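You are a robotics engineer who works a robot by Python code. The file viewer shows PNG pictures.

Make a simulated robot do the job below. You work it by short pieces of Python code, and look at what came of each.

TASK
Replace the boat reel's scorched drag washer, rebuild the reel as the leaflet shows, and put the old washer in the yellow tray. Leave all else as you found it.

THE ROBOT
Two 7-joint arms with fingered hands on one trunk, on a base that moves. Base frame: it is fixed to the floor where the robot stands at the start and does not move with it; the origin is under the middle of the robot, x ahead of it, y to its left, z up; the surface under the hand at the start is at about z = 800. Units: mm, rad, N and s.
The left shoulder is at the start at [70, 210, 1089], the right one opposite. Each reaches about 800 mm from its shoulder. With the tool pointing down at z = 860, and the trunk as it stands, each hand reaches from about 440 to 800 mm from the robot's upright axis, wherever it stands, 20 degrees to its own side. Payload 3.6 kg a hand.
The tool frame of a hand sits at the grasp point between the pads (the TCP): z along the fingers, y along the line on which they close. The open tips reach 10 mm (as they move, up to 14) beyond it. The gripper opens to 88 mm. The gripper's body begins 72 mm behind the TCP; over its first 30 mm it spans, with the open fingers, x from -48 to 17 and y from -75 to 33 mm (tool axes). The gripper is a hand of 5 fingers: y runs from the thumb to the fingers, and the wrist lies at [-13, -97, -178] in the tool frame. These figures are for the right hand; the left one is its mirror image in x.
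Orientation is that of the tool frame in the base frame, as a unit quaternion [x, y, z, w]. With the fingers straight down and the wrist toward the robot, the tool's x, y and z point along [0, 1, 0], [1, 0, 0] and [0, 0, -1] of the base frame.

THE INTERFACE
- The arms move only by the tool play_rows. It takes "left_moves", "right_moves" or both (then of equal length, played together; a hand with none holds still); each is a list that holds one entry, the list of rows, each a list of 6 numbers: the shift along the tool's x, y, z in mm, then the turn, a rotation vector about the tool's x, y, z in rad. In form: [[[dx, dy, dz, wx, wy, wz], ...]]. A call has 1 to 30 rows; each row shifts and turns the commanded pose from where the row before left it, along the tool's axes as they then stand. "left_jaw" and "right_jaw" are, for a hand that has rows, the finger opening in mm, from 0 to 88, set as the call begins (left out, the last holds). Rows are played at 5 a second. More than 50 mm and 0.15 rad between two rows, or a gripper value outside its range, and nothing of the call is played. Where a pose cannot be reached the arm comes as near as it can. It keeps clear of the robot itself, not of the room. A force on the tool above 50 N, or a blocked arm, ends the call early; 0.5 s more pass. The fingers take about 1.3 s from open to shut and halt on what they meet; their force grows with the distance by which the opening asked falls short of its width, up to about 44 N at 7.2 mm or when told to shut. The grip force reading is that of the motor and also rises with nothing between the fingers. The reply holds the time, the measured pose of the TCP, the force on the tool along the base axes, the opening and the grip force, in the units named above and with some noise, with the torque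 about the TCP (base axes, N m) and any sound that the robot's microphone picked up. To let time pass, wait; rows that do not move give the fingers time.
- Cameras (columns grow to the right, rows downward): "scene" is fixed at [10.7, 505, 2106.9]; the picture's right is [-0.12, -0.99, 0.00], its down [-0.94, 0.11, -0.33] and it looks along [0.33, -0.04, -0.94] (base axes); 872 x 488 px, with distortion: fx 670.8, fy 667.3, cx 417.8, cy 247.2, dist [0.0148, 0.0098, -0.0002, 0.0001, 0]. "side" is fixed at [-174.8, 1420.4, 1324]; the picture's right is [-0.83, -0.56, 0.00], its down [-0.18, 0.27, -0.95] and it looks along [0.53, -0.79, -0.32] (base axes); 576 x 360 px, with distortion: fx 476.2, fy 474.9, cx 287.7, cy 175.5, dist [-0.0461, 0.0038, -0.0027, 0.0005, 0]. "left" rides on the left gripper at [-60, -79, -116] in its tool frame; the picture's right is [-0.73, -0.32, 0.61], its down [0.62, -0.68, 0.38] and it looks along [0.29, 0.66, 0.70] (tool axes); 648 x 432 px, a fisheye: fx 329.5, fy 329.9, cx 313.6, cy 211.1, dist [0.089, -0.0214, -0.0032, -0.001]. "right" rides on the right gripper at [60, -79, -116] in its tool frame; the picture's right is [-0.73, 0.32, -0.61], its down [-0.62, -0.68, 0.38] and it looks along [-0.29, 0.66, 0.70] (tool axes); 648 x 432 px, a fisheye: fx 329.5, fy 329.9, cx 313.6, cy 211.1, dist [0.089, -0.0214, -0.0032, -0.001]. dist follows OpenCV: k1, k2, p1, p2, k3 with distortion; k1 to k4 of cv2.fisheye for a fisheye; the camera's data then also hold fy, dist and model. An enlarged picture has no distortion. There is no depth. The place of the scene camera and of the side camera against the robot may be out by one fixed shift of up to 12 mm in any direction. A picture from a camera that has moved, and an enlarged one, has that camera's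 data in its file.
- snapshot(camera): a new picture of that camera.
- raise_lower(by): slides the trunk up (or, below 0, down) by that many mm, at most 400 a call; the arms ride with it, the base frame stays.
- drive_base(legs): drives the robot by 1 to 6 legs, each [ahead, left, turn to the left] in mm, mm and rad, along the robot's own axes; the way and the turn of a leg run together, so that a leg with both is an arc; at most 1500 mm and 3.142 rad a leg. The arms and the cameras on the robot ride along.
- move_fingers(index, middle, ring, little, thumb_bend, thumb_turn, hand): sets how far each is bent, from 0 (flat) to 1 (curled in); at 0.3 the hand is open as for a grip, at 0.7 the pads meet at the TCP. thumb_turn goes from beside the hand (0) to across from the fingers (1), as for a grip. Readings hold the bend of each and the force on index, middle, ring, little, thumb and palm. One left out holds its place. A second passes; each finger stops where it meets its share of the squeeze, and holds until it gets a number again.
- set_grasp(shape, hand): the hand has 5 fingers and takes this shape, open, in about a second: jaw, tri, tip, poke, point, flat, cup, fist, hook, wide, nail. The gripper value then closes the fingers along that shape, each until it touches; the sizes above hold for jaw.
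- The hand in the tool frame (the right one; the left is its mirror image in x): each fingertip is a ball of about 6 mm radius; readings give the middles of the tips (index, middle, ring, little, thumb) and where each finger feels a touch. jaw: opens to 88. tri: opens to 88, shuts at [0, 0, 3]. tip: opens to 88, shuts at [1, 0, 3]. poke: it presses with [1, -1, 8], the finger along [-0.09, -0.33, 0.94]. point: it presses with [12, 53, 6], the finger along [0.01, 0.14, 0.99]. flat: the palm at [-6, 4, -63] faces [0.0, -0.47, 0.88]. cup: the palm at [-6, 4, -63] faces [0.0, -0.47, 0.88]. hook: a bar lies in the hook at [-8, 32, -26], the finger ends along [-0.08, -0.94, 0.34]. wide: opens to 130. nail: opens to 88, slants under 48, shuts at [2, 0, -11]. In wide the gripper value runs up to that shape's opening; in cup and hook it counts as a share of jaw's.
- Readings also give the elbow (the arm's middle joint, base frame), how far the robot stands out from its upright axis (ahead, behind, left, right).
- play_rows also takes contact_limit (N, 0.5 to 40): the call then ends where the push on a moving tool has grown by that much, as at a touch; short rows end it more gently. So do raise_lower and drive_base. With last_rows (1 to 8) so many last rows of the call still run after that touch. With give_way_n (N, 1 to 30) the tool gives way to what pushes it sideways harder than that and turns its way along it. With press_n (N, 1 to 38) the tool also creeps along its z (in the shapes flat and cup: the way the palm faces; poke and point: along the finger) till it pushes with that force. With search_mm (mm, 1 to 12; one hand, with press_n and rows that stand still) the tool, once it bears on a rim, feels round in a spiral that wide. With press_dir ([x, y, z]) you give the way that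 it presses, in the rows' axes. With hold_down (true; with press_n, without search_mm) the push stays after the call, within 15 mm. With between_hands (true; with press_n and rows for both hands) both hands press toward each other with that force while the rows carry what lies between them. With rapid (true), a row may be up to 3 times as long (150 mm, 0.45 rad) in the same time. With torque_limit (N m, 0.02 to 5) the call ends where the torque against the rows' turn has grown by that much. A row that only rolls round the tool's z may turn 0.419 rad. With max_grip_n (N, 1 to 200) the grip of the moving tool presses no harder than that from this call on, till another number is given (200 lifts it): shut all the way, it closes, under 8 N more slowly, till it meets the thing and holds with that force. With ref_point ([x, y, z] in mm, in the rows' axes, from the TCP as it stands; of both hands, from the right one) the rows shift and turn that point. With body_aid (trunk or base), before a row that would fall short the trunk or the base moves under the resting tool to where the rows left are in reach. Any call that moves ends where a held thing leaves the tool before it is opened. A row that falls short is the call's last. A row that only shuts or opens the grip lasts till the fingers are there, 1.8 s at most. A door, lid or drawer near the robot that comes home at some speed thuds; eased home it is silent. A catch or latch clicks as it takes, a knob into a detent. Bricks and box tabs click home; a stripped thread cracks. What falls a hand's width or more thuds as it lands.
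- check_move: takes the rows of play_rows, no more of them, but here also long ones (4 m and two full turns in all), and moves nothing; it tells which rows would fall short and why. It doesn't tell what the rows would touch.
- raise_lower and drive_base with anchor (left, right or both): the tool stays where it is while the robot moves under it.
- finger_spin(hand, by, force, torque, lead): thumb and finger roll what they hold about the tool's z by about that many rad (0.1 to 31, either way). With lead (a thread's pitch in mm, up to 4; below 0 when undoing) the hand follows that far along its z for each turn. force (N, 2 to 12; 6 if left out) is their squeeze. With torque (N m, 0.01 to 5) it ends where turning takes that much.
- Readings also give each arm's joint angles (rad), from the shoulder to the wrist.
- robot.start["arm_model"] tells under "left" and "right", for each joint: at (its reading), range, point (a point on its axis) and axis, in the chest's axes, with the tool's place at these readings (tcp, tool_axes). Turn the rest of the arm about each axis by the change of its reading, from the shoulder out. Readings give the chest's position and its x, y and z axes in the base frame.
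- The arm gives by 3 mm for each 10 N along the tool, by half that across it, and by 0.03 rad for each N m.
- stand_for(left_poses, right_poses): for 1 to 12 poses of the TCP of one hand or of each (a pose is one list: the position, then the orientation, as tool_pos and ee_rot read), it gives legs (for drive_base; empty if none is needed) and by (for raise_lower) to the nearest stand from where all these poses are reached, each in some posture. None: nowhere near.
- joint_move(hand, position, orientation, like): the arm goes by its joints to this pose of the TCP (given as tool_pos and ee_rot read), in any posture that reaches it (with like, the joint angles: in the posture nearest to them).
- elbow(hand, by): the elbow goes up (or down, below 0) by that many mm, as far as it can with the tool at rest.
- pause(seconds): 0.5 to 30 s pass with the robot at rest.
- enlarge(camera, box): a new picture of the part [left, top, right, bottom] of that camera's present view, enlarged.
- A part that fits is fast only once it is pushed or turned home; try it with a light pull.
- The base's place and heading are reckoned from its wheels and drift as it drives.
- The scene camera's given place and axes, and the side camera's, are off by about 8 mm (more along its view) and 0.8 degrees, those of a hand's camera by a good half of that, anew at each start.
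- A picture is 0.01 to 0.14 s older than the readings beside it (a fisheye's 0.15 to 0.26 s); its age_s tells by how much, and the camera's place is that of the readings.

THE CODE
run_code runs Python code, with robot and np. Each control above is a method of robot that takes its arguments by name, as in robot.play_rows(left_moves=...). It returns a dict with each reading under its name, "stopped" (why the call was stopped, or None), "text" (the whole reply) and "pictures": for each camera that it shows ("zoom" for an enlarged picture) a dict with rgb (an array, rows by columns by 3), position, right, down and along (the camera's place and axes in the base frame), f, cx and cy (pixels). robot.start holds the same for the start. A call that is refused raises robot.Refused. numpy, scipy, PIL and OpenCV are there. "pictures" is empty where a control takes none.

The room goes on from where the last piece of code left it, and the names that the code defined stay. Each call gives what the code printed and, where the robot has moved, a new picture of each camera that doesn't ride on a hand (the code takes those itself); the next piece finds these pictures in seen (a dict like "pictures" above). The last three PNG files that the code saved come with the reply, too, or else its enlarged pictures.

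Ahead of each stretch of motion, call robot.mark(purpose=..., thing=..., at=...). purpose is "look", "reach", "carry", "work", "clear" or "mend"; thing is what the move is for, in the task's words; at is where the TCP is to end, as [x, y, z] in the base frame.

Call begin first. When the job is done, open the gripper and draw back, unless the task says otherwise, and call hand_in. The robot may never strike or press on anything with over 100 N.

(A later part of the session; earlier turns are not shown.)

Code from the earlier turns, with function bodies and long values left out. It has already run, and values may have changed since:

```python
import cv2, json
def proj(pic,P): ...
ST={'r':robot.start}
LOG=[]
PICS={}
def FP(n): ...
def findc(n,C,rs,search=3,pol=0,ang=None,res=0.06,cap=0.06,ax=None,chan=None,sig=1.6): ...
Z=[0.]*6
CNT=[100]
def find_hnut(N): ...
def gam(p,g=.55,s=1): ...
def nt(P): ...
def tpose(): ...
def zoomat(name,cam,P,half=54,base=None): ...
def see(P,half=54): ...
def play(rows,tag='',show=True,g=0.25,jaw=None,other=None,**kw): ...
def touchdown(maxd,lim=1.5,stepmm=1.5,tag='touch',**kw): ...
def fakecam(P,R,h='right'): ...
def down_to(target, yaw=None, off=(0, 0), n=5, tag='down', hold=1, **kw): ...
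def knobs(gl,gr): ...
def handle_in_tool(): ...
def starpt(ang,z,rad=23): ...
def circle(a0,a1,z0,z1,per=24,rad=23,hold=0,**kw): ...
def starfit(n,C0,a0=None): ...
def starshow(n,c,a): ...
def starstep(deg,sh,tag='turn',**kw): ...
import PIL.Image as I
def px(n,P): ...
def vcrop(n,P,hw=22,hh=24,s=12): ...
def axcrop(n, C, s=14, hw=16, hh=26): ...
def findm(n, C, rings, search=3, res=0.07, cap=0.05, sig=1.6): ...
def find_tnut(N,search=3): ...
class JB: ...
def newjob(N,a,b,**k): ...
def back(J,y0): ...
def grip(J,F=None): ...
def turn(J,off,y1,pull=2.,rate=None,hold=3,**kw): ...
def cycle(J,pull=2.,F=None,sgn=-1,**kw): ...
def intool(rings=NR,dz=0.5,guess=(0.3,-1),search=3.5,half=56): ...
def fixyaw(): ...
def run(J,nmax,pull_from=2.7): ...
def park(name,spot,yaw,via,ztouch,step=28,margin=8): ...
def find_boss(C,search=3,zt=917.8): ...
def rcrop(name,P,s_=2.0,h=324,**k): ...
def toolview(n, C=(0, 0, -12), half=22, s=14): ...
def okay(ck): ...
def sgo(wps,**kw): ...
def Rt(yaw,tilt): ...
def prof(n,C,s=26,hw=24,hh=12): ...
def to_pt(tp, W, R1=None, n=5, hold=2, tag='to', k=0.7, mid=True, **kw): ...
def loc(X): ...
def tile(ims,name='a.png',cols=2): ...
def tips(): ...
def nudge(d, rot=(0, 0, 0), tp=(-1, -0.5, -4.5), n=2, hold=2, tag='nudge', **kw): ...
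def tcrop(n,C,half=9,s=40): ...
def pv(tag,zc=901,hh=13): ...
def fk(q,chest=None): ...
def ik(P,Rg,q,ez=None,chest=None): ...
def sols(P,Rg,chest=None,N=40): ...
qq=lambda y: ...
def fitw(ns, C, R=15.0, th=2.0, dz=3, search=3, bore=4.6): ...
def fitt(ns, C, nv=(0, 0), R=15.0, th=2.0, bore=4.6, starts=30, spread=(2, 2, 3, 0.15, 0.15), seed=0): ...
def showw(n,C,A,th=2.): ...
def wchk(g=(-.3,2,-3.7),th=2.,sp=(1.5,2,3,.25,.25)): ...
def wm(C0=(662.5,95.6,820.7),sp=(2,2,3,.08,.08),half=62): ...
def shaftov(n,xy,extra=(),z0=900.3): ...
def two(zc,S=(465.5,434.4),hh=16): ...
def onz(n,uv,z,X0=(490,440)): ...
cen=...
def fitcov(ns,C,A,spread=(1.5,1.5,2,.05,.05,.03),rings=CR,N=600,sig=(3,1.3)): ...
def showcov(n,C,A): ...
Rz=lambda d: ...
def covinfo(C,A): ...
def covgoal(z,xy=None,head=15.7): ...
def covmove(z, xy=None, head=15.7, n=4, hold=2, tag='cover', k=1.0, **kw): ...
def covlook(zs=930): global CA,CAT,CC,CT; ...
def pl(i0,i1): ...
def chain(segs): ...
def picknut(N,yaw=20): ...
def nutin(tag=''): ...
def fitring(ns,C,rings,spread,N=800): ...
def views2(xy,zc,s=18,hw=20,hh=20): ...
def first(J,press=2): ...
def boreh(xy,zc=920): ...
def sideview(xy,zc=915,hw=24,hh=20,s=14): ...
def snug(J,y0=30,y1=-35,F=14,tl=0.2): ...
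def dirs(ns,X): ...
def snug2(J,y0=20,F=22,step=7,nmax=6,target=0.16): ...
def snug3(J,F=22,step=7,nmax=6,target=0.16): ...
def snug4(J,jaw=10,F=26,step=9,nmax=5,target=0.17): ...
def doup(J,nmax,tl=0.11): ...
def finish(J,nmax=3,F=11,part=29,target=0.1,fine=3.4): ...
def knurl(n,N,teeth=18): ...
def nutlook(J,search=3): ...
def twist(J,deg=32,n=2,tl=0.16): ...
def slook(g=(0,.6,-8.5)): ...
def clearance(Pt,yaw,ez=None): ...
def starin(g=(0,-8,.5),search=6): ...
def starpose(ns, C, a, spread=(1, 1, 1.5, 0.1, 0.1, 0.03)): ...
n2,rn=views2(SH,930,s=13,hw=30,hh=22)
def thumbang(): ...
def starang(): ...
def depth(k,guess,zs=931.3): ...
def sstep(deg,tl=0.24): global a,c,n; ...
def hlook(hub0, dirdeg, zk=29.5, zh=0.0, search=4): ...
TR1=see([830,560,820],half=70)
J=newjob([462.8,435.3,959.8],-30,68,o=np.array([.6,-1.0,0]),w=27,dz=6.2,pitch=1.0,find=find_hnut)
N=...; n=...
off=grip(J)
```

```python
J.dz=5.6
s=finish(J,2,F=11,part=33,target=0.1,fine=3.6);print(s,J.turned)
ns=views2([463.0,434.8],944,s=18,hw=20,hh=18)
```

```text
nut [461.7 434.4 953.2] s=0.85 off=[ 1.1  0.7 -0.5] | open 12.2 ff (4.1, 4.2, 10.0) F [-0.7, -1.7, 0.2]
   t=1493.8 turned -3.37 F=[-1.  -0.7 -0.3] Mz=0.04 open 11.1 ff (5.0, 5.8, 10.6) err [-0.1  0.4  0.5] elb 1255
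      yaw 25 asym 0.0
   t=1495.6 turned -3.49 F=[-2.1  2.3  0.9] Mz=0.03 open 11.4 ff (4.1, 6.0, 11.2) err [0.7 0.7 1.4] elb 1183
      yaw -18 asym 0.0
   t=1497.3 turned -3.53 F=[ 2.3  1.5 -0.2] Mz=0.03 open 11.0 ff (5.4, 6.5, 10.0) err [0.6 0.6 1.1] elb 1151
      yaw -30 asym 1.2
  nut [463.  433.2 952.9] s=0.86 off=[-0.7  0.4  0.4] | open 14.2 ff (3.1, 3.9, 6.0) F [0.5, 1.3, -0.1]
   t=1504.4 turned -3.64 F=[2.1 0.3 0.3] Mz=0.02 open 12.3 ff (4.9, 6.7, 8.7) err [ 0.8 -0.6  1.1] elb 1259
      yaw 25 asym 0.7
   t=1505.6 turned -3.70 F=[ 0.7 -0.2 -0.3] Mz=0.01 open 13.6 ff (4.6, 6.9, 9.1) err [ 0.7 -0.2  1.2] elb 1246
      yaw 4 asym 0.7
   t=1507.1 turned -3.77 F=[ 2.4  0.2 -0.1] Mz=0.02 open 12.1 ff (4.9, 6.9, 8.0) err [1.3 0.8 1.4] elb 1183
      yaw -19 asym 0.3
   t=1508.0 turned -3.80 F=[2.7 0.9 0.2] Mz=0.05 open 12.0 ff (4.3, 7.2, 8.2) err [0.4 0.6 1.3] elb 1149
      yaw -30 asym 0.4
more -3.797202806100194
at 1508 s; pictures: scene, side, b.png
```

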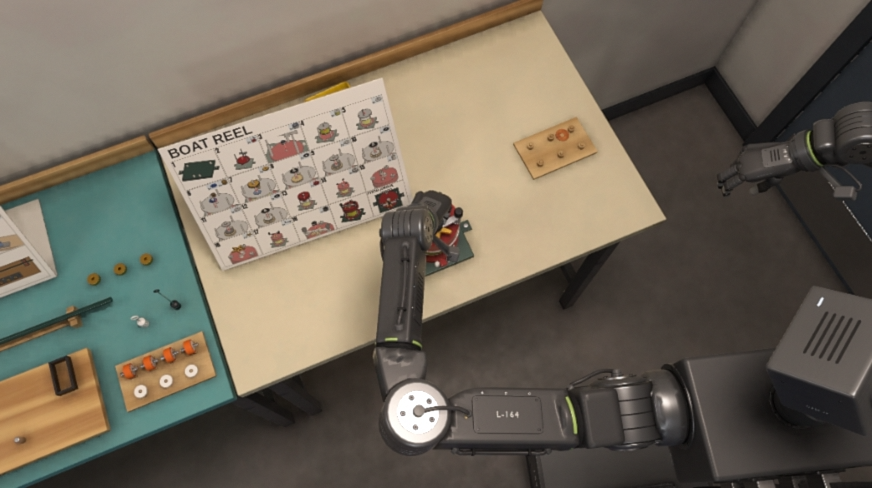

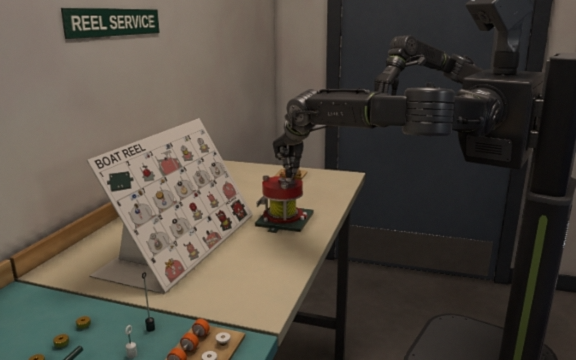

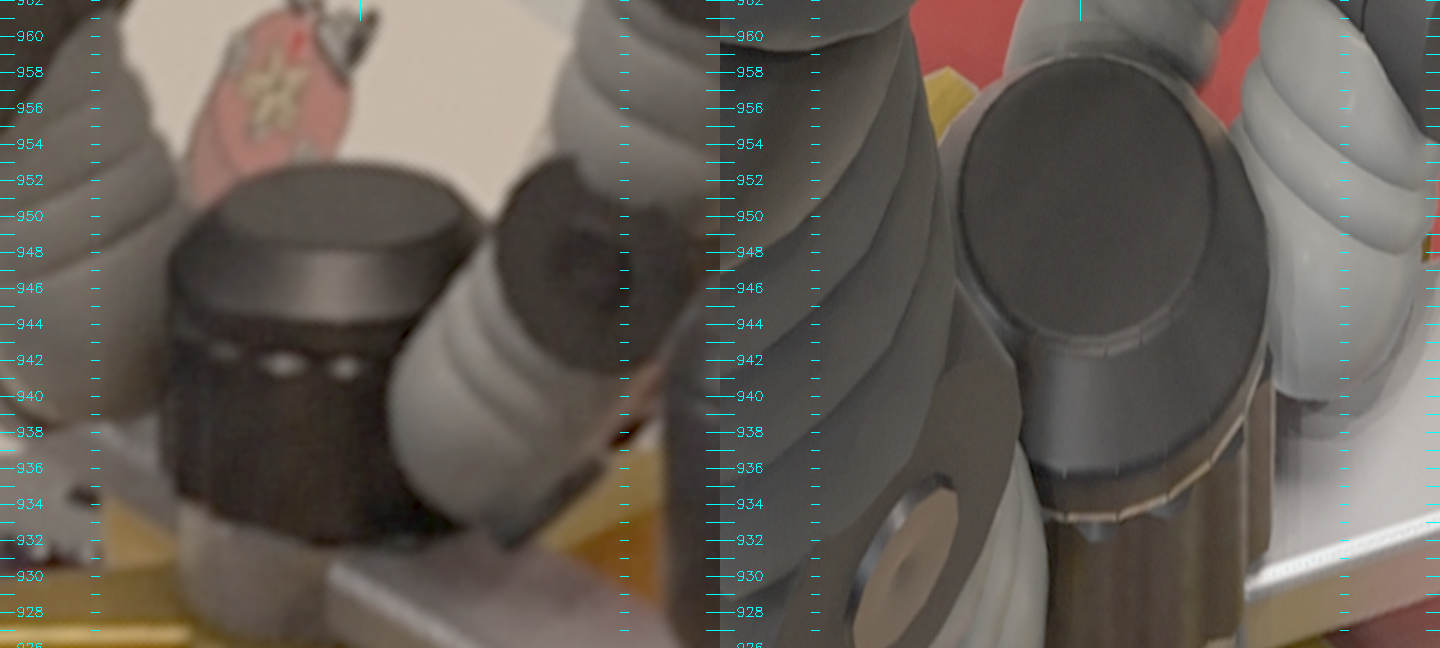

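```python
J.N[2]=952.8
s=finish(J,1,F=11,part=37,target=0.1,fine=3.6);print(s,J.turned)
ns=views2([463.0,434.8],944,s=18,hw=20,hh=18)
```

```text
nut [461.3 434.1 952.8] s=0.87 off=[ 1.1 -0.2  1. ] | open 15.4 ff (2.9, 3.5, 6.4) F [-0.3, -0.6, -1.6]
   t=1513.5 turned -3.86 F=[-0.7  1.3  0.1] Mz=0.03 open 14.2 ff (3.2, 4.0, 6.6) err [0.  0.7 0.8] elb 1257
      yaw 44 asym 0.0
   t=1514.8 turned -3.93 F=[ 0.3  0.7 -0.4] Mz=0.0 open 14.3 ff (3.3, 4.7, 6.8) err [-0.3  0.2  1.1] elb 1239
      yaw 19 asym 0.7
   t=1516.2 turned -4.00 F=[ 1.6  1.  -0.5] Mz=0.03 open 14.7 ff (3.9, 5.6, 6.6) err [-0.5  1.1  1.1] elb 1211
      yaw -5 asym 0.7
   t=1517.5 turned -4.07 F=[ 2.4  3.6 -0.1] Mz=0.03 open 12.6 ff (4.3, 6.8, 9.8) err [0.4 0.6 1.3] elb 1149
      yaw -30 asym 1.8
more -4.06752217340846
at 1518 s; pictures: scene, side, b.png
```

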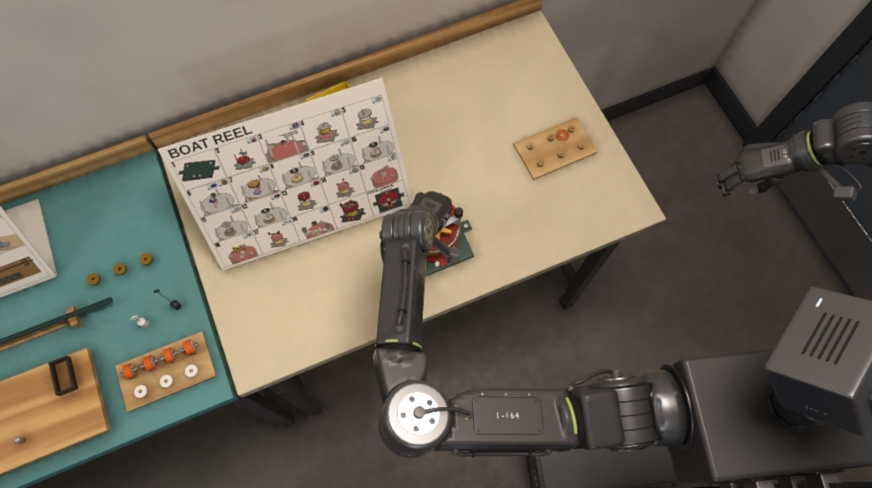

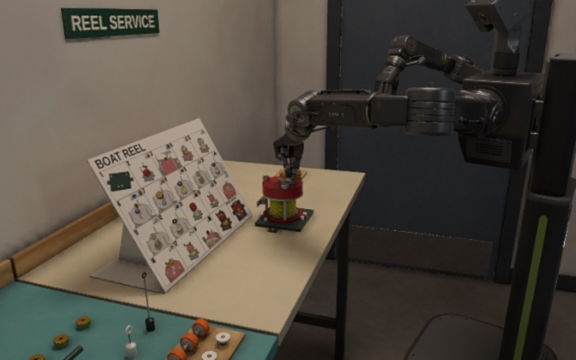

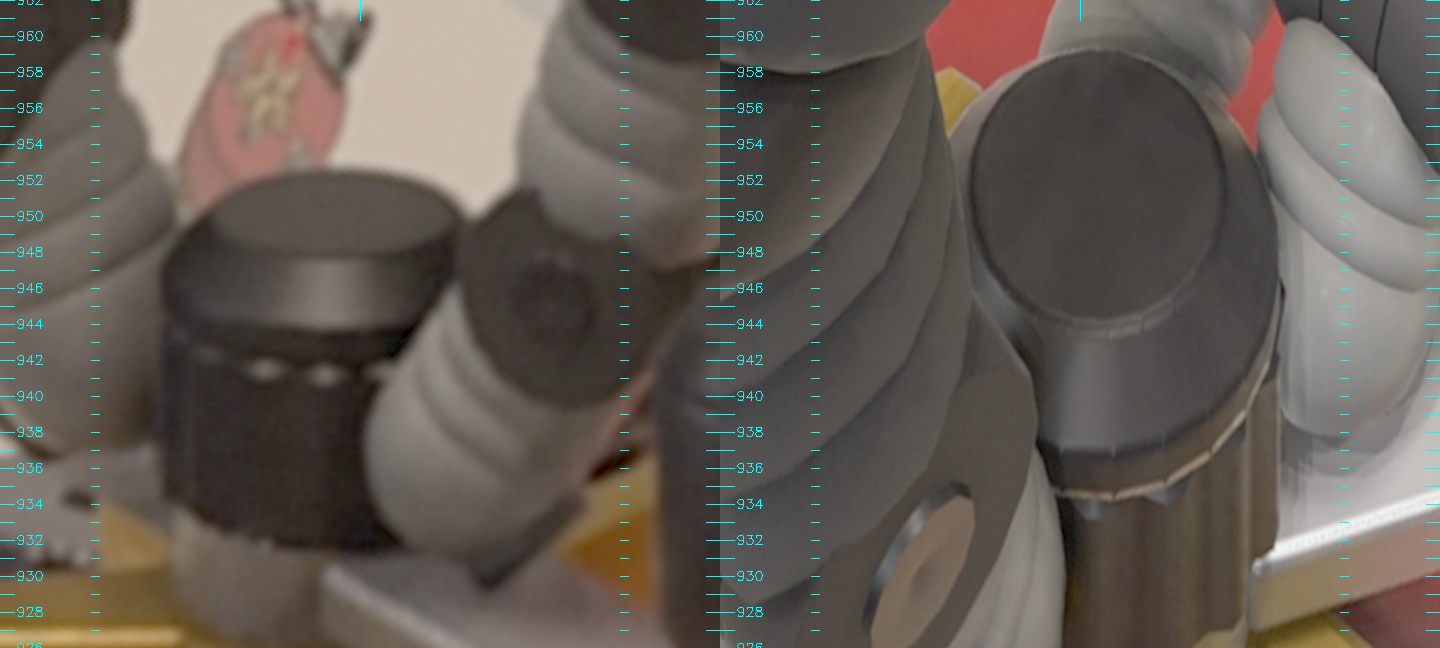

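```python
J.N[2]=952.6;J.dz=5.3
s=finish(J,1,F=11,part=30,target=0.1,fine=3.6);print(s,J.turned)
ns=views2([463.0,434.8],944,s=18,hw=20,hh=18)
```

```text
nut [461.2 433.7 952.6] s=0.87 off=[-0.3  0.5  0.4] | open 12.3 ff (5.8, 6.0, 10.0) F [-0.9, 0.0, 0.1]
   t=1523.7 turned -4.12 F=[ 0.2 -0.6  0. ] Mz=0.0 open 12.3 ff (5.5, 5.9, 9.9) err [-0.6 -0.5  1.3] elb 1262
      yaw 48 asym -0.6
   t=1525.2 turned -4.18 F=[-0.6 -0.5 -0.3] Mz=0.0 open 12.3 ff (5.7, 6.2, 10.0) err [0.1 0.6 2. ] elb 1250
      yaw 28 asym -0.6
   t=1526.5 turned -4.23 F=[ 2.9 -0.7  1. ] Mz=0.01 open 12.1 ff (6.1, 6.7, 9.2) err [0.1 1.1 1.4] elb 1237
      yaw 9 asym -0.6
   t=1527.8 turned -4.29 F=[2.7 2.2 0.2] Mz=0.06 open 12.1 ff (5.3, 7.6, 8.9) err [0.  1.1 1.7] elb 1193
      yaw -11 asym 0.6
   t=1529.2 turned -4.34 F=[2.2 2.9 0.2] Mz=0.09 open 12.1 ff (4.6, 7.6, 10.0) err [0.5 1.5 0.7] elb 1145
      yaw -30 asym 0.6
more -4.338809360466882
at 1529 s; pictures: scene, side, b.png
```

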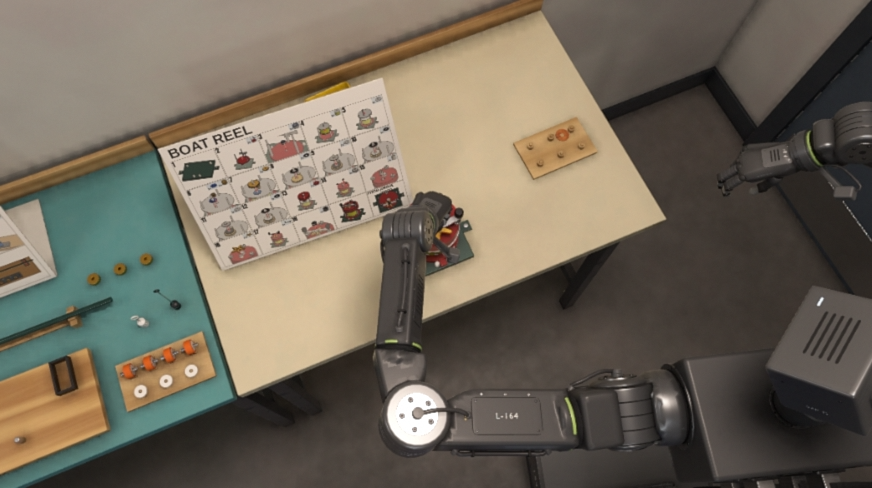

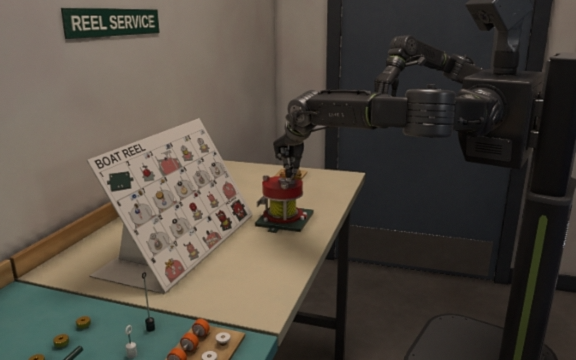

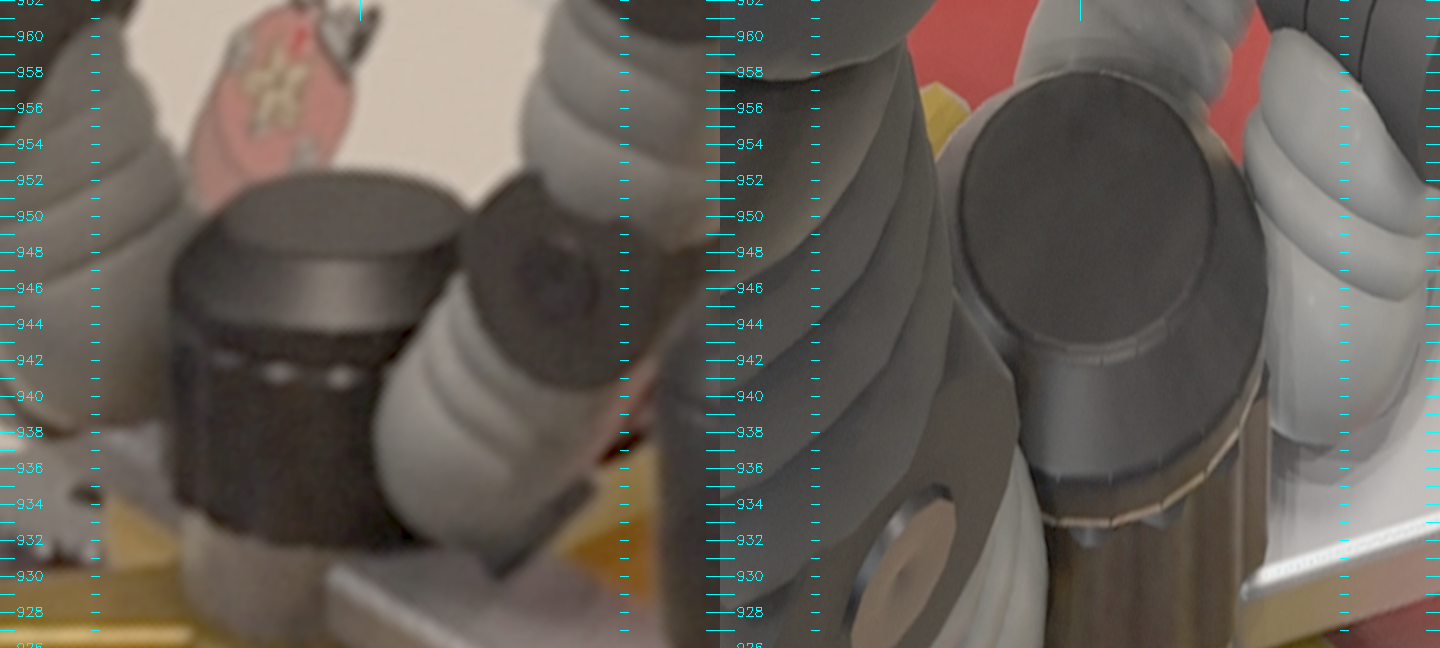

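```python
J.N[2]=952.5;J.b=35
s=finish(J,1,F=12,part=20,target=0.125,fine=3.6);print(s,J.turned,ST['r']['left_fingertips'])
ns=views2([463.0,434.8],944,s=18,hw=20,hh=18)
```

```text
nut [461.1 432.3 952.5] s=0.72 off=[-0.7 -0.2  0.6] | open 10.1 ff (6.1, 5.8, 12.1) F [-1.0, -0.7, 0.5]
   t=1534.5 turned -4.37 F=[-0.4  1.5  0.6] Mz=0.1 open 9.9 ff (7.1, 7.4, 12.8) err [-1.3  0.8  0.9] elb 1259
      yaw 22 asym 0.0
   t=1535.5 turned -4.41 F=[0.3 3.7 0.6] Mz=0.08 open 9.1 ff (6.2, 8.2, 11.7) err [0.4 0.1 0.7] elb 1255
      yaw 9 asym 0.0
   t=1536.5 turned -4.45 F=[2.2 2.  1.1] Mz=0.1 open 9.0 ff (6.9, 9.4, 11.8) err [1.1 0.7 0.5] elb 1223
      yaw -4 asym 0.3
   t=1537.6 turned -4.48 F=[1.6 2.2 0.2] Mz=0.06 open 9.2 ff (5.9, 10.9, 11.2) err [ 0.3 -0.2  1.2] elb 1186
      yaw -17 asym 1.9
   t=1539.0 turned -4.52 F=[-0.3 -2.5  0.5] Mz=0.08 open 10.0 ff (4.3, 9.3, 12.5) err [-0.5 -1.9  0.8] elb 1150
      yaw -30 asym 4.2
walk -4.518751340697528 [[-7.8, 8.5, 3.5], [7.3, 13.2, 4.1], [21.0, -3.1, -55.6], [31.0, -5.2, -59.2], [-0.3, -13.4, 3.1]]
at 1539 s; pictures: scene, side, b.png
```

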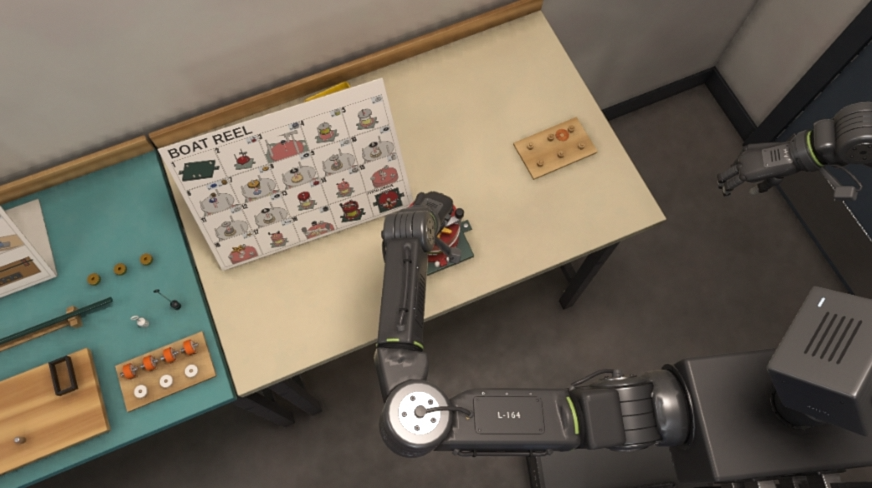

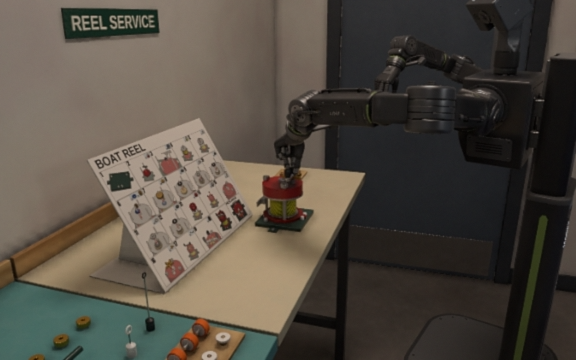

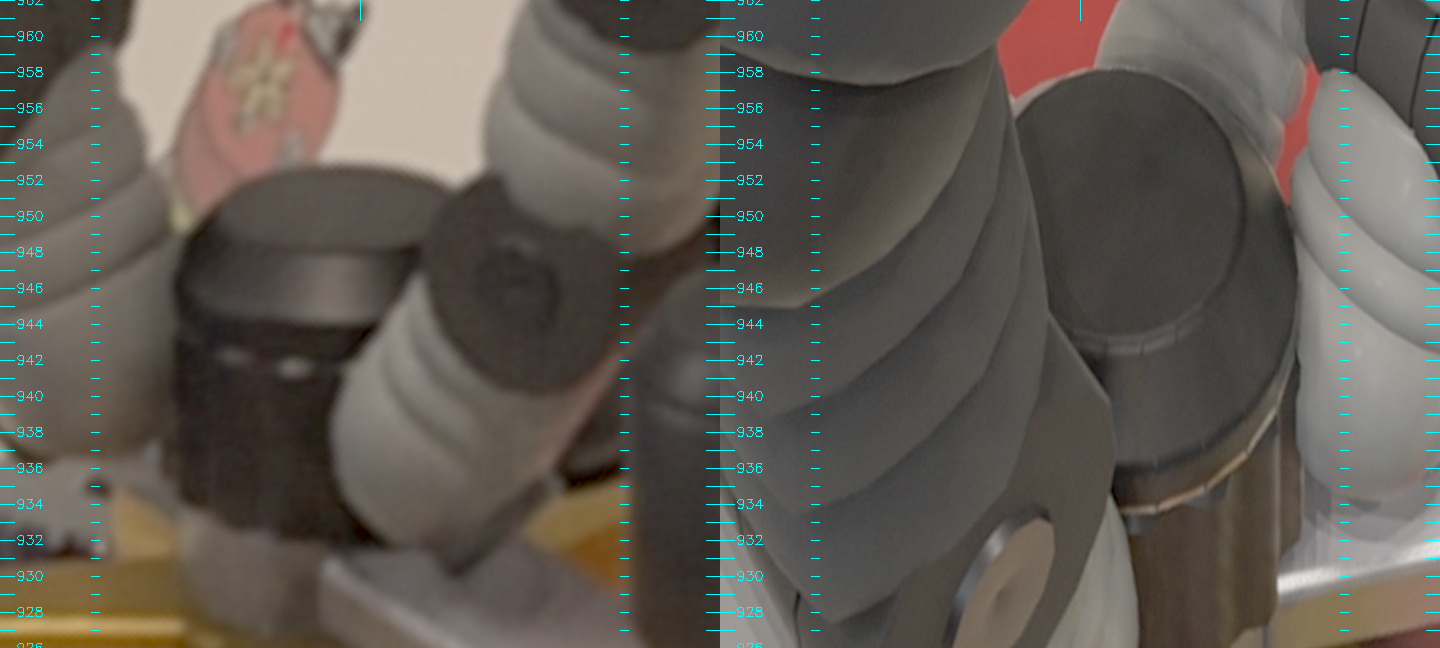

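```python
t=LOG[5][1]['text'];print(t[-700:])
for k in ['L1','L1a','L1b','L1c','L2','L2a','L2b','L2c','L2d','L2x','L2e','L3','L3a','L3b','L4','L4a']:
    p=PICS[k];print(k,p['rgb'].shape,p['reading']['time_s'],p['reading']['left_tool_pos'],round(p['f']))
```

```text
0.1, -0.11]
right_moment: [0.04, 0.0, -0.01]
right_opening: 87.5
right_grip_force: 0.0
right_shape: jaw
right_bend: [0.3, 0.3, 0.3, 0.3, 0.3, 0.97]
right_finger forces: [0.1, 0.1, 0.0, 0.0, 0.0, 0.0]
right_fingertips: [[5.0, 49.2, 2.1], [-8.8, 50.2, 2.7], [-22.7, 50.2, -0.4], [-36.0, 47.8, -15.3], [-0.2, -51.4, 0.7]]
right_joint angles: [2.227, 0.094, -1.726, 1.674, 1.564, -1.415, 1.581]
right_elbow: [317.4, -211.0, 1270.2]
trunk travel left (down, up): [-622.0, 318.0]
robot x, y, heading: [0.0, -0.6, 0.0]
stands out: [529.0, 267.0, 509.0, 274.0]
chest position: [4.1, 2.4, 1086.7]
chest axes: [[1.0, 0.0, -0.0026], [0.0, 1.0, -0.0015], [0.0026, 0.0015, 1.0]]
fingers rolled: -6.301
strokes: 7
L1 (432, 648, 3) 3.8 [466.7, 435.5, 1005.3] 330
L1a (648, 648, 3) 3.8 [466.7, 435.5, 1005.3] 825
L1b (648, 648, 3) 3.8 [466.7, 435.5, 1005.3] 1841
L1c (648, 648, 3) 3.8 [466.7, 435.5, 1005.3] 1558
L2 (432, 648, 3) 5.8 [462.2, 434.8, 946.4] 330
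L2a (648, 648, 3) 5.8 [462.2, 434.8, 946.4] 1346
L2b (648, 648, 3) 5.8 [462.2, 434.8, 946.4] 1939
L2c (648, 648, 3) 5.8 [462.2, 434.8, 946.4] 1546
L2d (648, 648, 3) 5.8 [462.2, 434.8, 946.4] 1482
L2x (432, 648, 3) 5.3 [462.2, 434.9, 946.3] 330
L2e (648, 648, 3) 5.3 [462.2, 434.9, 946.3] 1346
L3 (432, 648, 3) 67.1 [464.2, 432.7, 948.1] 330
L3a (648, 648, 3) 67.1 [464.2, 432.7, 948.1] 1344
L3b (648, 648, 3) 67.1 [464.2, 432.7, 948.1] 1140
L4 (432, 648, 3) 69.6 [463.3, 434.6, 945.9] 330
L4a (648, 648, 3) 69.6 [463.3, 434.6, 945.9] 1343
at 1539 s; pictures: none, as the robot has not moved
```

```python
robot.mark(purpose='clear',thing='handle nut',at=[466,432,1005])
r=play([Z,Z],tag='open',jaw=28,max_grip_n=20,g=0)
c,Q=ST['cmd']
r=sgo([c+[0,0,28],[466.5,434,1004]],yaw=15.8,n=8,rspan=(0.3,1),hold=2,tag='up')
n=see([462.5,434,950],half=58);n2=see([470,436,930],half=130)
def cen(k,X,hw=26,s=12):
    return gam(prof(k,X,s=s,hw=hw,hh=hw))
N,s,_=find_hnut([462,434,952.6]);print(N,s)
N0=findc('L1b',[462.5,435,952.6],[7.06],search=4);print(N0[:3])
I.fromarray(np.hstack([cen('L1b',N0[0]-[0,0,8]),cen(n,N-[0,0,8])])).save('a.png')
I.fromarray(np.hstack([gam(FP('L1a')['rgb']),gam(FP(n2)['rgb'])])).save('b.png')
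```

```text
[open] t=1540.9 P=[461.27 430.34 947.35] err=[ 0.15 -1.26  1.14] yaw=-29.8 tilt=[5. 1.] F=[ 0.31 -0.57 -0.21] Mz=0.0 open=28.0 ff=[0.0, 0.1, 0.0, 0.0, 0.0] elb=1150 
Traceback (most recent call last):
  File "code376", line 4, in <module>
    r=sgo([c+[0,0,28],[466.5,434,1004]],yaw=15.8,n=8,rspan=(0.3,1),hold=2,tag='up')
  File "code152", line 6, in sgo
    return go(wps,**kw)
  File "code49", line 69, in go
    return play(rows,tag=tag,**kw)
  File "code49", line 49, in play
    r=upd(robot.play_rows(**{h+'_moves':[rows]},**kw),tag=tag,show=False)
          ~~~~~~~~~~~~~~~^^^^^^^^^^^^^^^^^^^^^^^^^^^^
Refused: row 4 steps farther than a row can; nothing moved
at 1541 s; pictures: scene, side
```

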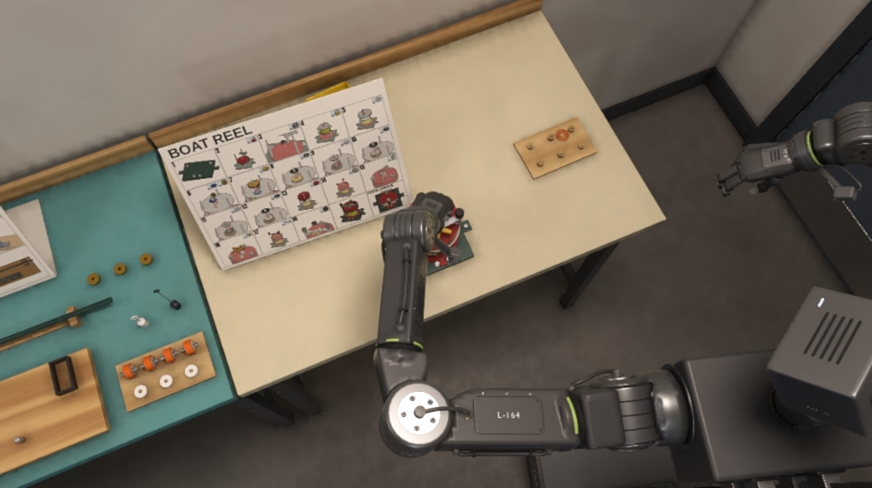

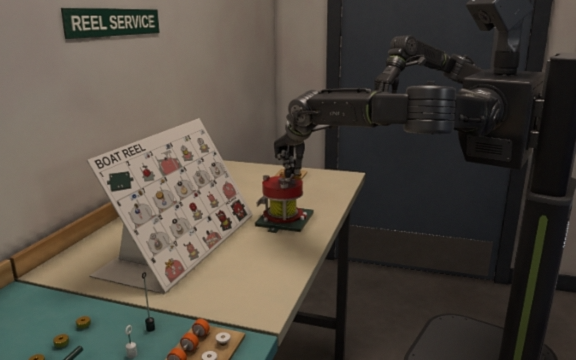

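```python
N,s,n=find_hnut([461.5,433,952.6]);print(N,s)
N0=findc('L2a',[462.5,435,952.6],[7.06],search=4);print(N0[:3])
def unwrap(k,C,r=10.0,z0=-15.5,z1=-3,s=16):
    p=FP(k);th=np.radians(np.arange(100,380,.25));zs=np.arange(z1,z0,-1/s)
    X=np.stack(np.broadcast_arrays(C[0]+r*np.cos(th)[None,:],C[1]+r*np.sin(th)[None,:],C[2]+zs[:,None]),-1)
    uv=proj(p,X.reshape(-1,3)).reshape(len(zs),len(th),2).astype(np.float32)
    im=cv2.remap(p['rgb'],uv[...,0],uv[...,1],cv2.INTER_CUBIC)
    im=(255*np.clip(im/140.,0,1)**.7).astype(np.uint8)
    for a in range(100,380,10): cv2.line(im,((a-100)*4,0),((a-100)*4,8),(0,255,255),1)
    for a in range(100,380,20): cv2.putText(im,str(a),((a-100)*4,22),0,.35,(0,255,255))
    return im
I.fromarray(np.vstack([unwrap('L2a',N0[0]),unwrap(n,N)])).save('a.png')
CNT[0]+=1;TRr='R%d'%CNT[0];zoomat(TRr,'right',[820,590,850],half=80)
CNT[0]+=1;TRs='S%d'%CNT[0];zoomat(TRs,'scene',[830,600,820],half=80)
I.fromarray(np.hstack([gam(FP(TRr)['rgb']),cv2.resize(gam(FP(TRs)['rgb']),(int(648*872/488),648))])).save('b.png')
I.fromarray(robot.snapshot(camera='right')['pictures']['right']['rgb']).save('c.png')
```

```text
[463.08 432.4  952.6 ] 0.75
(array([463.32, 434.95, 952.6 ]), np.float64(7.06), 0.74)
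at 1541 s; pictures: a.png, b.png, c.png
```

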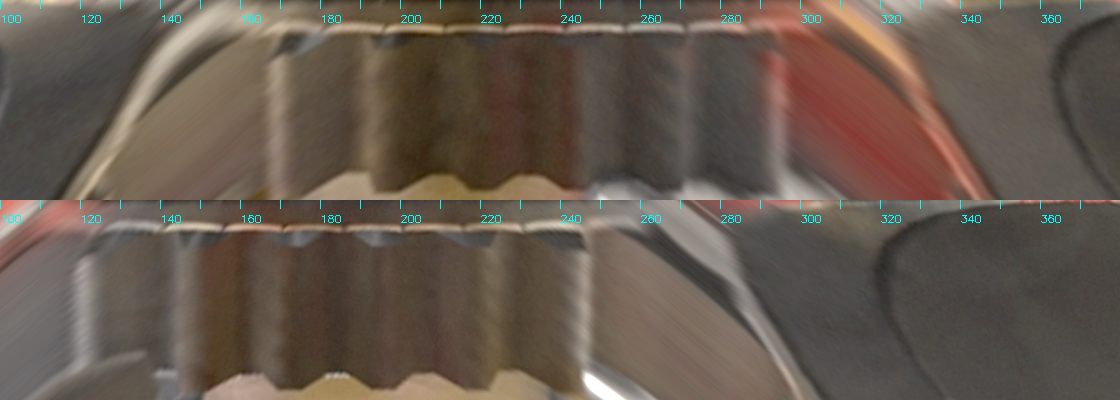

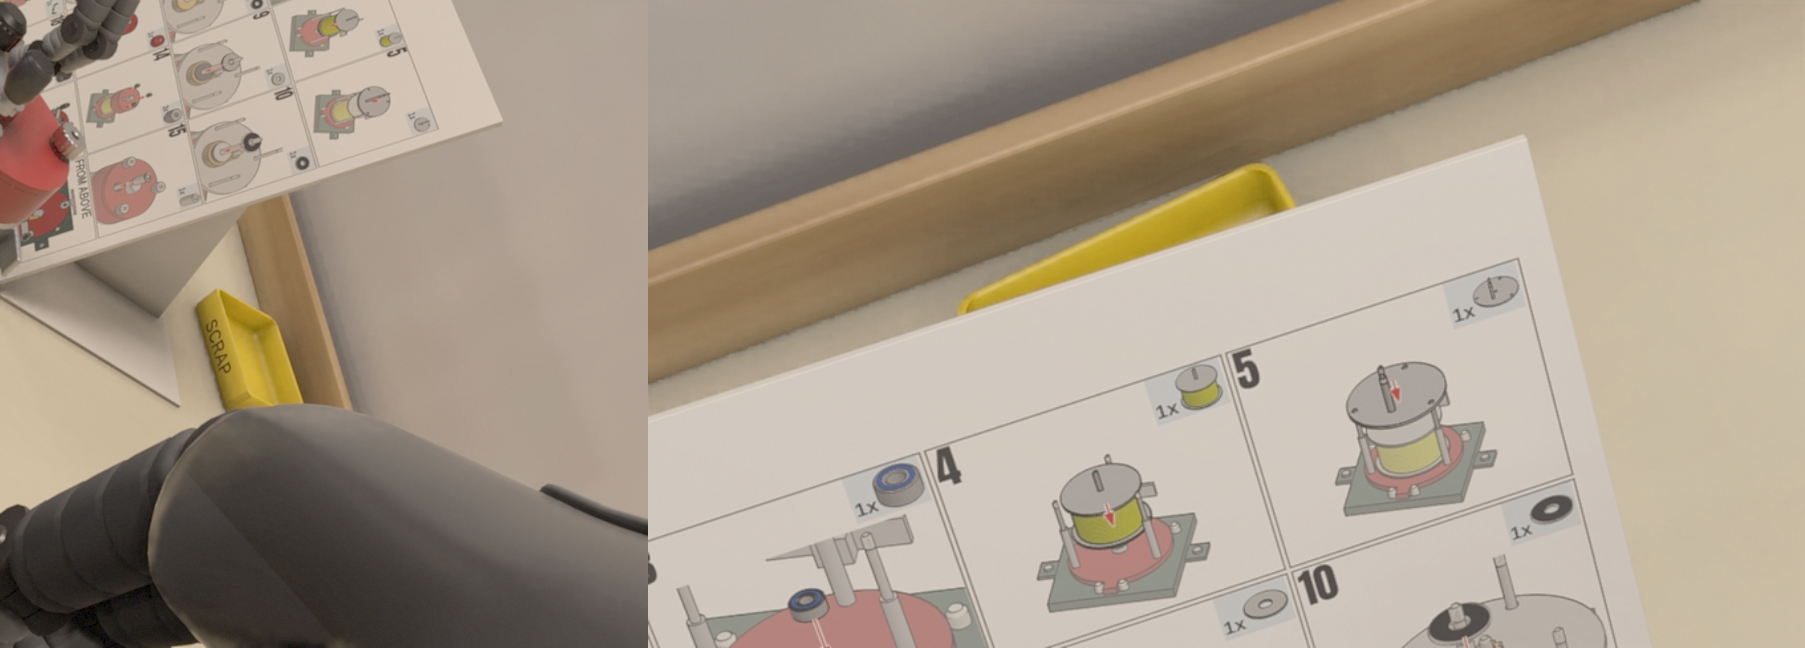

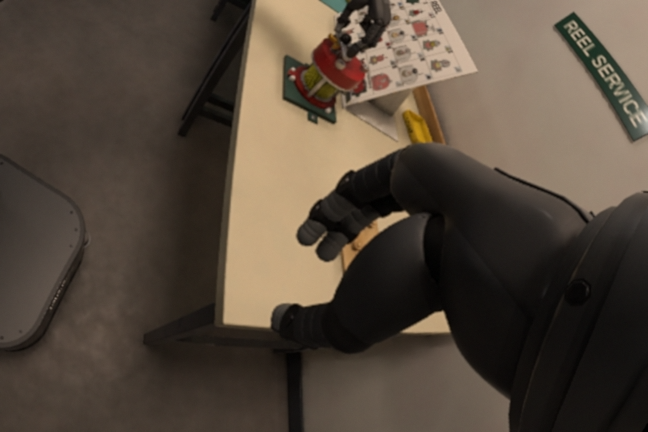

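```python
def rayof(k,uv,scale=1.):
    p=FP(k);u,v=np.array(uv,float)*scale
    d=np.array(p['along'])+np.array(p['right'])*(u-p['cx'])/p['f']+np.array(p['down'])*(v-p['cy'])/p['f']
    return np.array(p['position'],float),d/np.linalg.norm(d)
def tri3(rs):
    A=np.zeros((3,3));b=np.zeros(3)
    for o,d in rs: M=np.eye(3)-np.outer(d,d);A+=M;b+=M@o
    X=np.linalg.solve(A,b);return X,[round(float(np.linalg.norm(np.cross(X-o,d))),1) for o,d in rs]
def onz(r,z): o,d=r;return o+d*(z-o[2])/d[2]
sS=FP(TRs)['rgb'].shape[0]/648;sL=648/500
FR=tri3([rayof(TRs,(614,163),sS),rayof(TR1,(267,225),sL)]);print('far right',FR,nt(FR[0]))
FL=tri3([rayof(TRs,(309,308),sS),rayof(TR1,(169,343),sL),rayof(TRr,(270,319))]);print('far left',FL,nt(FL[0]))
for z in(825,830,835):
    print(z,'NR',np.round(nt(onz(rayof(TR1,(271,285),sL),z))),'FR',np.round(nt(onz(rayof(TR1,(267,225),sL),z))),'NL',np.round(nt(onz(rayof(TRr,(219,290)),z))),'FL',np.round(nt(onz(rayof(TRr,(270,319)),z))))
print('bottom FR',np.round(nt(onz(rayof(TR1,(305,245),sL),802.4))),'NR',np.round(nt(onz(rayof(TR1,(309,308),sL),802.4))),'NL',np.round(nt(onz(rayof(TRr,(197,307)),802.4))))
print('leaflet foot back right',np.round(nt(onz(rayof(TRr,(179,405)),804))),'front right',np.round(nt(onz(rayof(TRr,(2,297)),804))),'strut foot',np.round(nt(onz(rayof(TRr,(160,318)),804))))
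TC=tri3([rayof(TRs,(1525-648,137),sS),rayof(TRr,(503,121))]);print('leaflet top right',TC,nt(TC[0]))
print('ledge foot',np.round(nt(onz(rayof(TRs,(1690-648,2),sS),802.4))),np.round(nt(onz(rayof(TRs,(2,383),sS),802.4))),np.round(nt(onz(rayof(TR1,(400,135),sL),802.4))))
print(ST['r']['stands out'],ST['r']['robot x, y, heading'],ST['r']['trunk travel left (down, up)'],ST['r']['chest position'])
CNT[0]+=1;LG='S%d'%CNT[0];zoomat(LG,'scene',[300,-50,100],half=200)
I.fromarray(gam(FP(LG)['rgb'])).save('a.png')
I.fromarray(cv2.resize(robot.snapshot(camera='side')['pictures']['side']['rgb'],(1152,720))).save('b.png')
```

```text
far right (array([883.12, 584.51, 825.09]), [1.0, 1.0]) [419.  29. 825.]
far left (array([840.59, 681.47, 827.43]), [0.6, 2.8, 3.0]) [404. 134. 827.]
825 NR [347.  21. 825.] FR [421.  30. 825.] NL [334. 130. 825.] FL [405. 139. 825.]
830 NR [332.  13. 830.] FR [404.  21. 830.] NL [324. 121. 830.] FL [395. 130. 830.]
835 NR [317.   4. 835.] FR [387.  11. 835.] NL [315. 111. 835.] FL [385. 120. 835.]
bottom FR [417.  25. 802.] NR [343.  20. 802.] NL [334. 130. 802.]
leaflet foot back right [277.  -2. 804.] front right [ 99.   2. 804.] strut foot [275.  83. 804.]
leaflet top right (array([ 714.45,  504.15, 1067.03]), [0.4, 0.4]) [ 235.   -2. 1067.]
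ledge foot [ 435. -119.  802.] [434. 230. 802.] [420. -70. 802.]
[510.0, 267.0, 576.0, 494.0] [-1.8, -1.2, -0.004] [-633.0, 307.0] [2.9, 1.4, 1097.0]
at 1541 s; pictures: a.png, b.png
```

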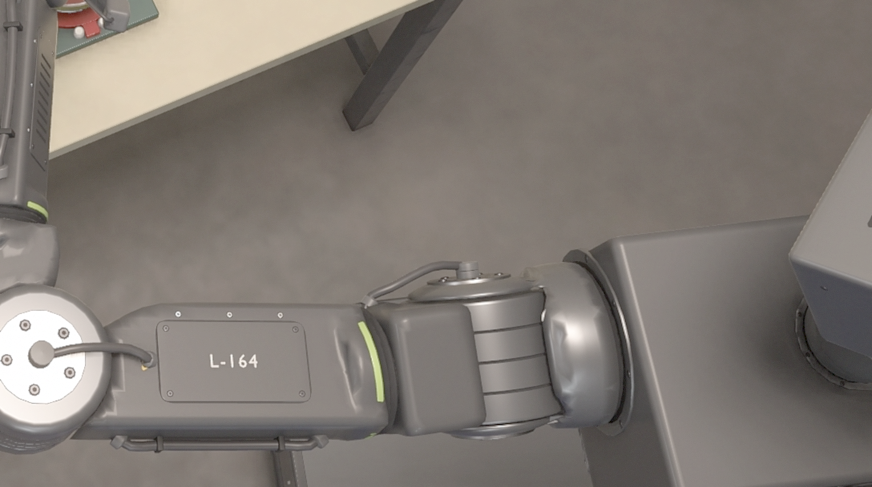

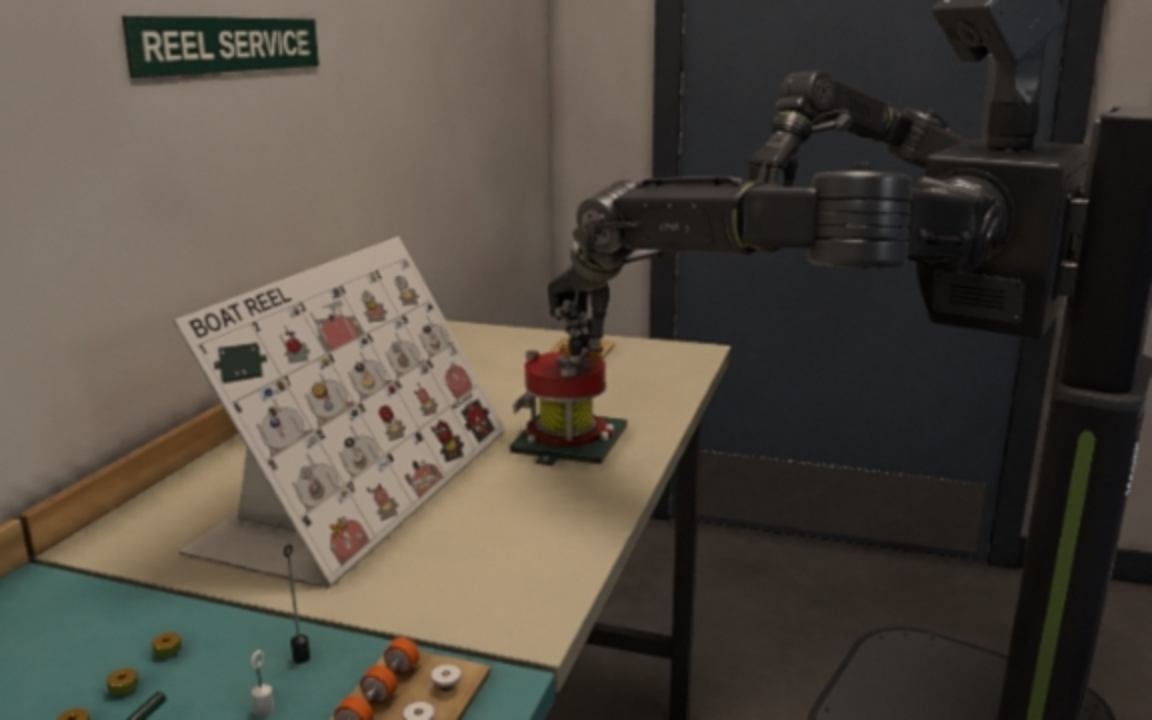

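```python
print(robot.start['arm_model']['right'])
print('leg',np.round(nt(onz(rayof(LG,(352,130)),0))),np.round(nt(onz(rayof(LG,(371,124)),0))),np.round(nt(onz(rayof(LG,(343,110)),0))))
```

```text
{'at': [2.22198, 0.09634, -1.73102, 1.68023, 1.55736, -1.4104, 1.58703], 'range': [[-1.15192, 2.96706], [-0.40143, 2.56563], [-2.56563, 2.56563], [0.03491, 2.51327], [-2.86234, 2.86234], [-1.41372, 1.41372], [-3.00197, 3.00197]], 'point': [[68.0, -144.3, 0.0], [68.0, -212.2, -0.1], [140.8, -221.2, 55.5], [315.6, -213.4, 183.4], [346.9, -121.1, 188.3], [363.8, 74.5, 162.0], [397.0, 74.6, 118.1]], 'axis': [[0.0, -1.0, -0.0018], [0.6075, 0.0014, -0.7943], [0.7906, -0.0973, 0.6046], [-0.5876, 0.1575, 0.7937], [0.0851, 0.9875, -0.133], [0.7967, 0.0127, 0.6042], [0.6042, 0.0024, -0.7968]], 'slides': [False, False, False, False, False, False, False], 'tcp': [461.2, 87.6, -15.5], 'tool_axes': [[0.0014, 1.0, 0.0041], [1.0, -0.0014, 0.003], [0.003, 0.0041, -1.0]]}
leg [-110. -417.    0.] [-112. -447.    0.] [ -77. -418.    0.]
at 1541 s; pictures: none, as the robot has not moved
```

```python
so=np.array([r['stands out'] for t,r in LOG if 'stands out' in r]);print(so.min(0),robot.start['stands out'])
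import cv2
def rayf(p,uv):
    if p.get('model')=='fisheye' or 'fish' in str(p.get('model')):
        K=np.array([[p['f'],0,p['cx']],[0,p['fy'],p['cy']],[0,0,1.]]);x,y=cv2.fisheye.undistortPoints(np.array([[uv]],float),K,np.array(p['dist'],float))[0,0]
    else:
        K=np.array([[p['f'],0,p['cx']],[0,p['fy'],p['cy']],[0,0,1.]]);x,y=cv2.undistortPoints(np.array([[uv]],float),K,np.array(p['dist'],float))[0,0]
    d=np.array(p['along'])+np.array(p['right'])*x+np.array(p['down'])*y;return np.array(p['position'],float),d/np.linalg.norm(d)
ps=robot.snapshot(camera='scene')['pictures']['scene'];pr=robot.snapshot(camera='right')['pictures']['right'];pd=robot.snapshot(camera='side')['pictures']['side']
def drawbox(p,x0,x1,y,z,im):
    pts=np.array([[x0,-y,z],[x1,-y,z],[x1,y,z],[x0,y,z],[x0,-y,z]],float)
    X=np.vstack([np.linspace(pts[i],pts[i+1],40) for i in range(4)]);uv=proj(p,X)
    for u,v in uv:
        if 0<u<im.shape[1]/2 and 0<v<im.shape[0]/2: cv2.circle(im,(int(2*u),int(2*v)),1,(0,255,0) if z>50 else (255,0,0),-1)
ims=[]
for p in(ps,pr,pd):
    im=cv2.resize(gam(p['rgb']) if not isinstance(p,dict) else gam(p),None,fx=2,fy=2).copy()
    for z in(30,200): drawbox(p,-267,267,240,z,im)
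    ims.append(im)
I.fromarray(ims[0][400:,700:]).save('a.png');I.fromarray(ims[1][200:,:500]).save('b.png');I.fromarray(ims[2][300:,600:]).save('c.png')
```

```text
[475. 267. 444. 269.] [529.0, 267.0, 566.0, 274.0]
at 1541 s; pictures: a.png, b.png, c.png
```

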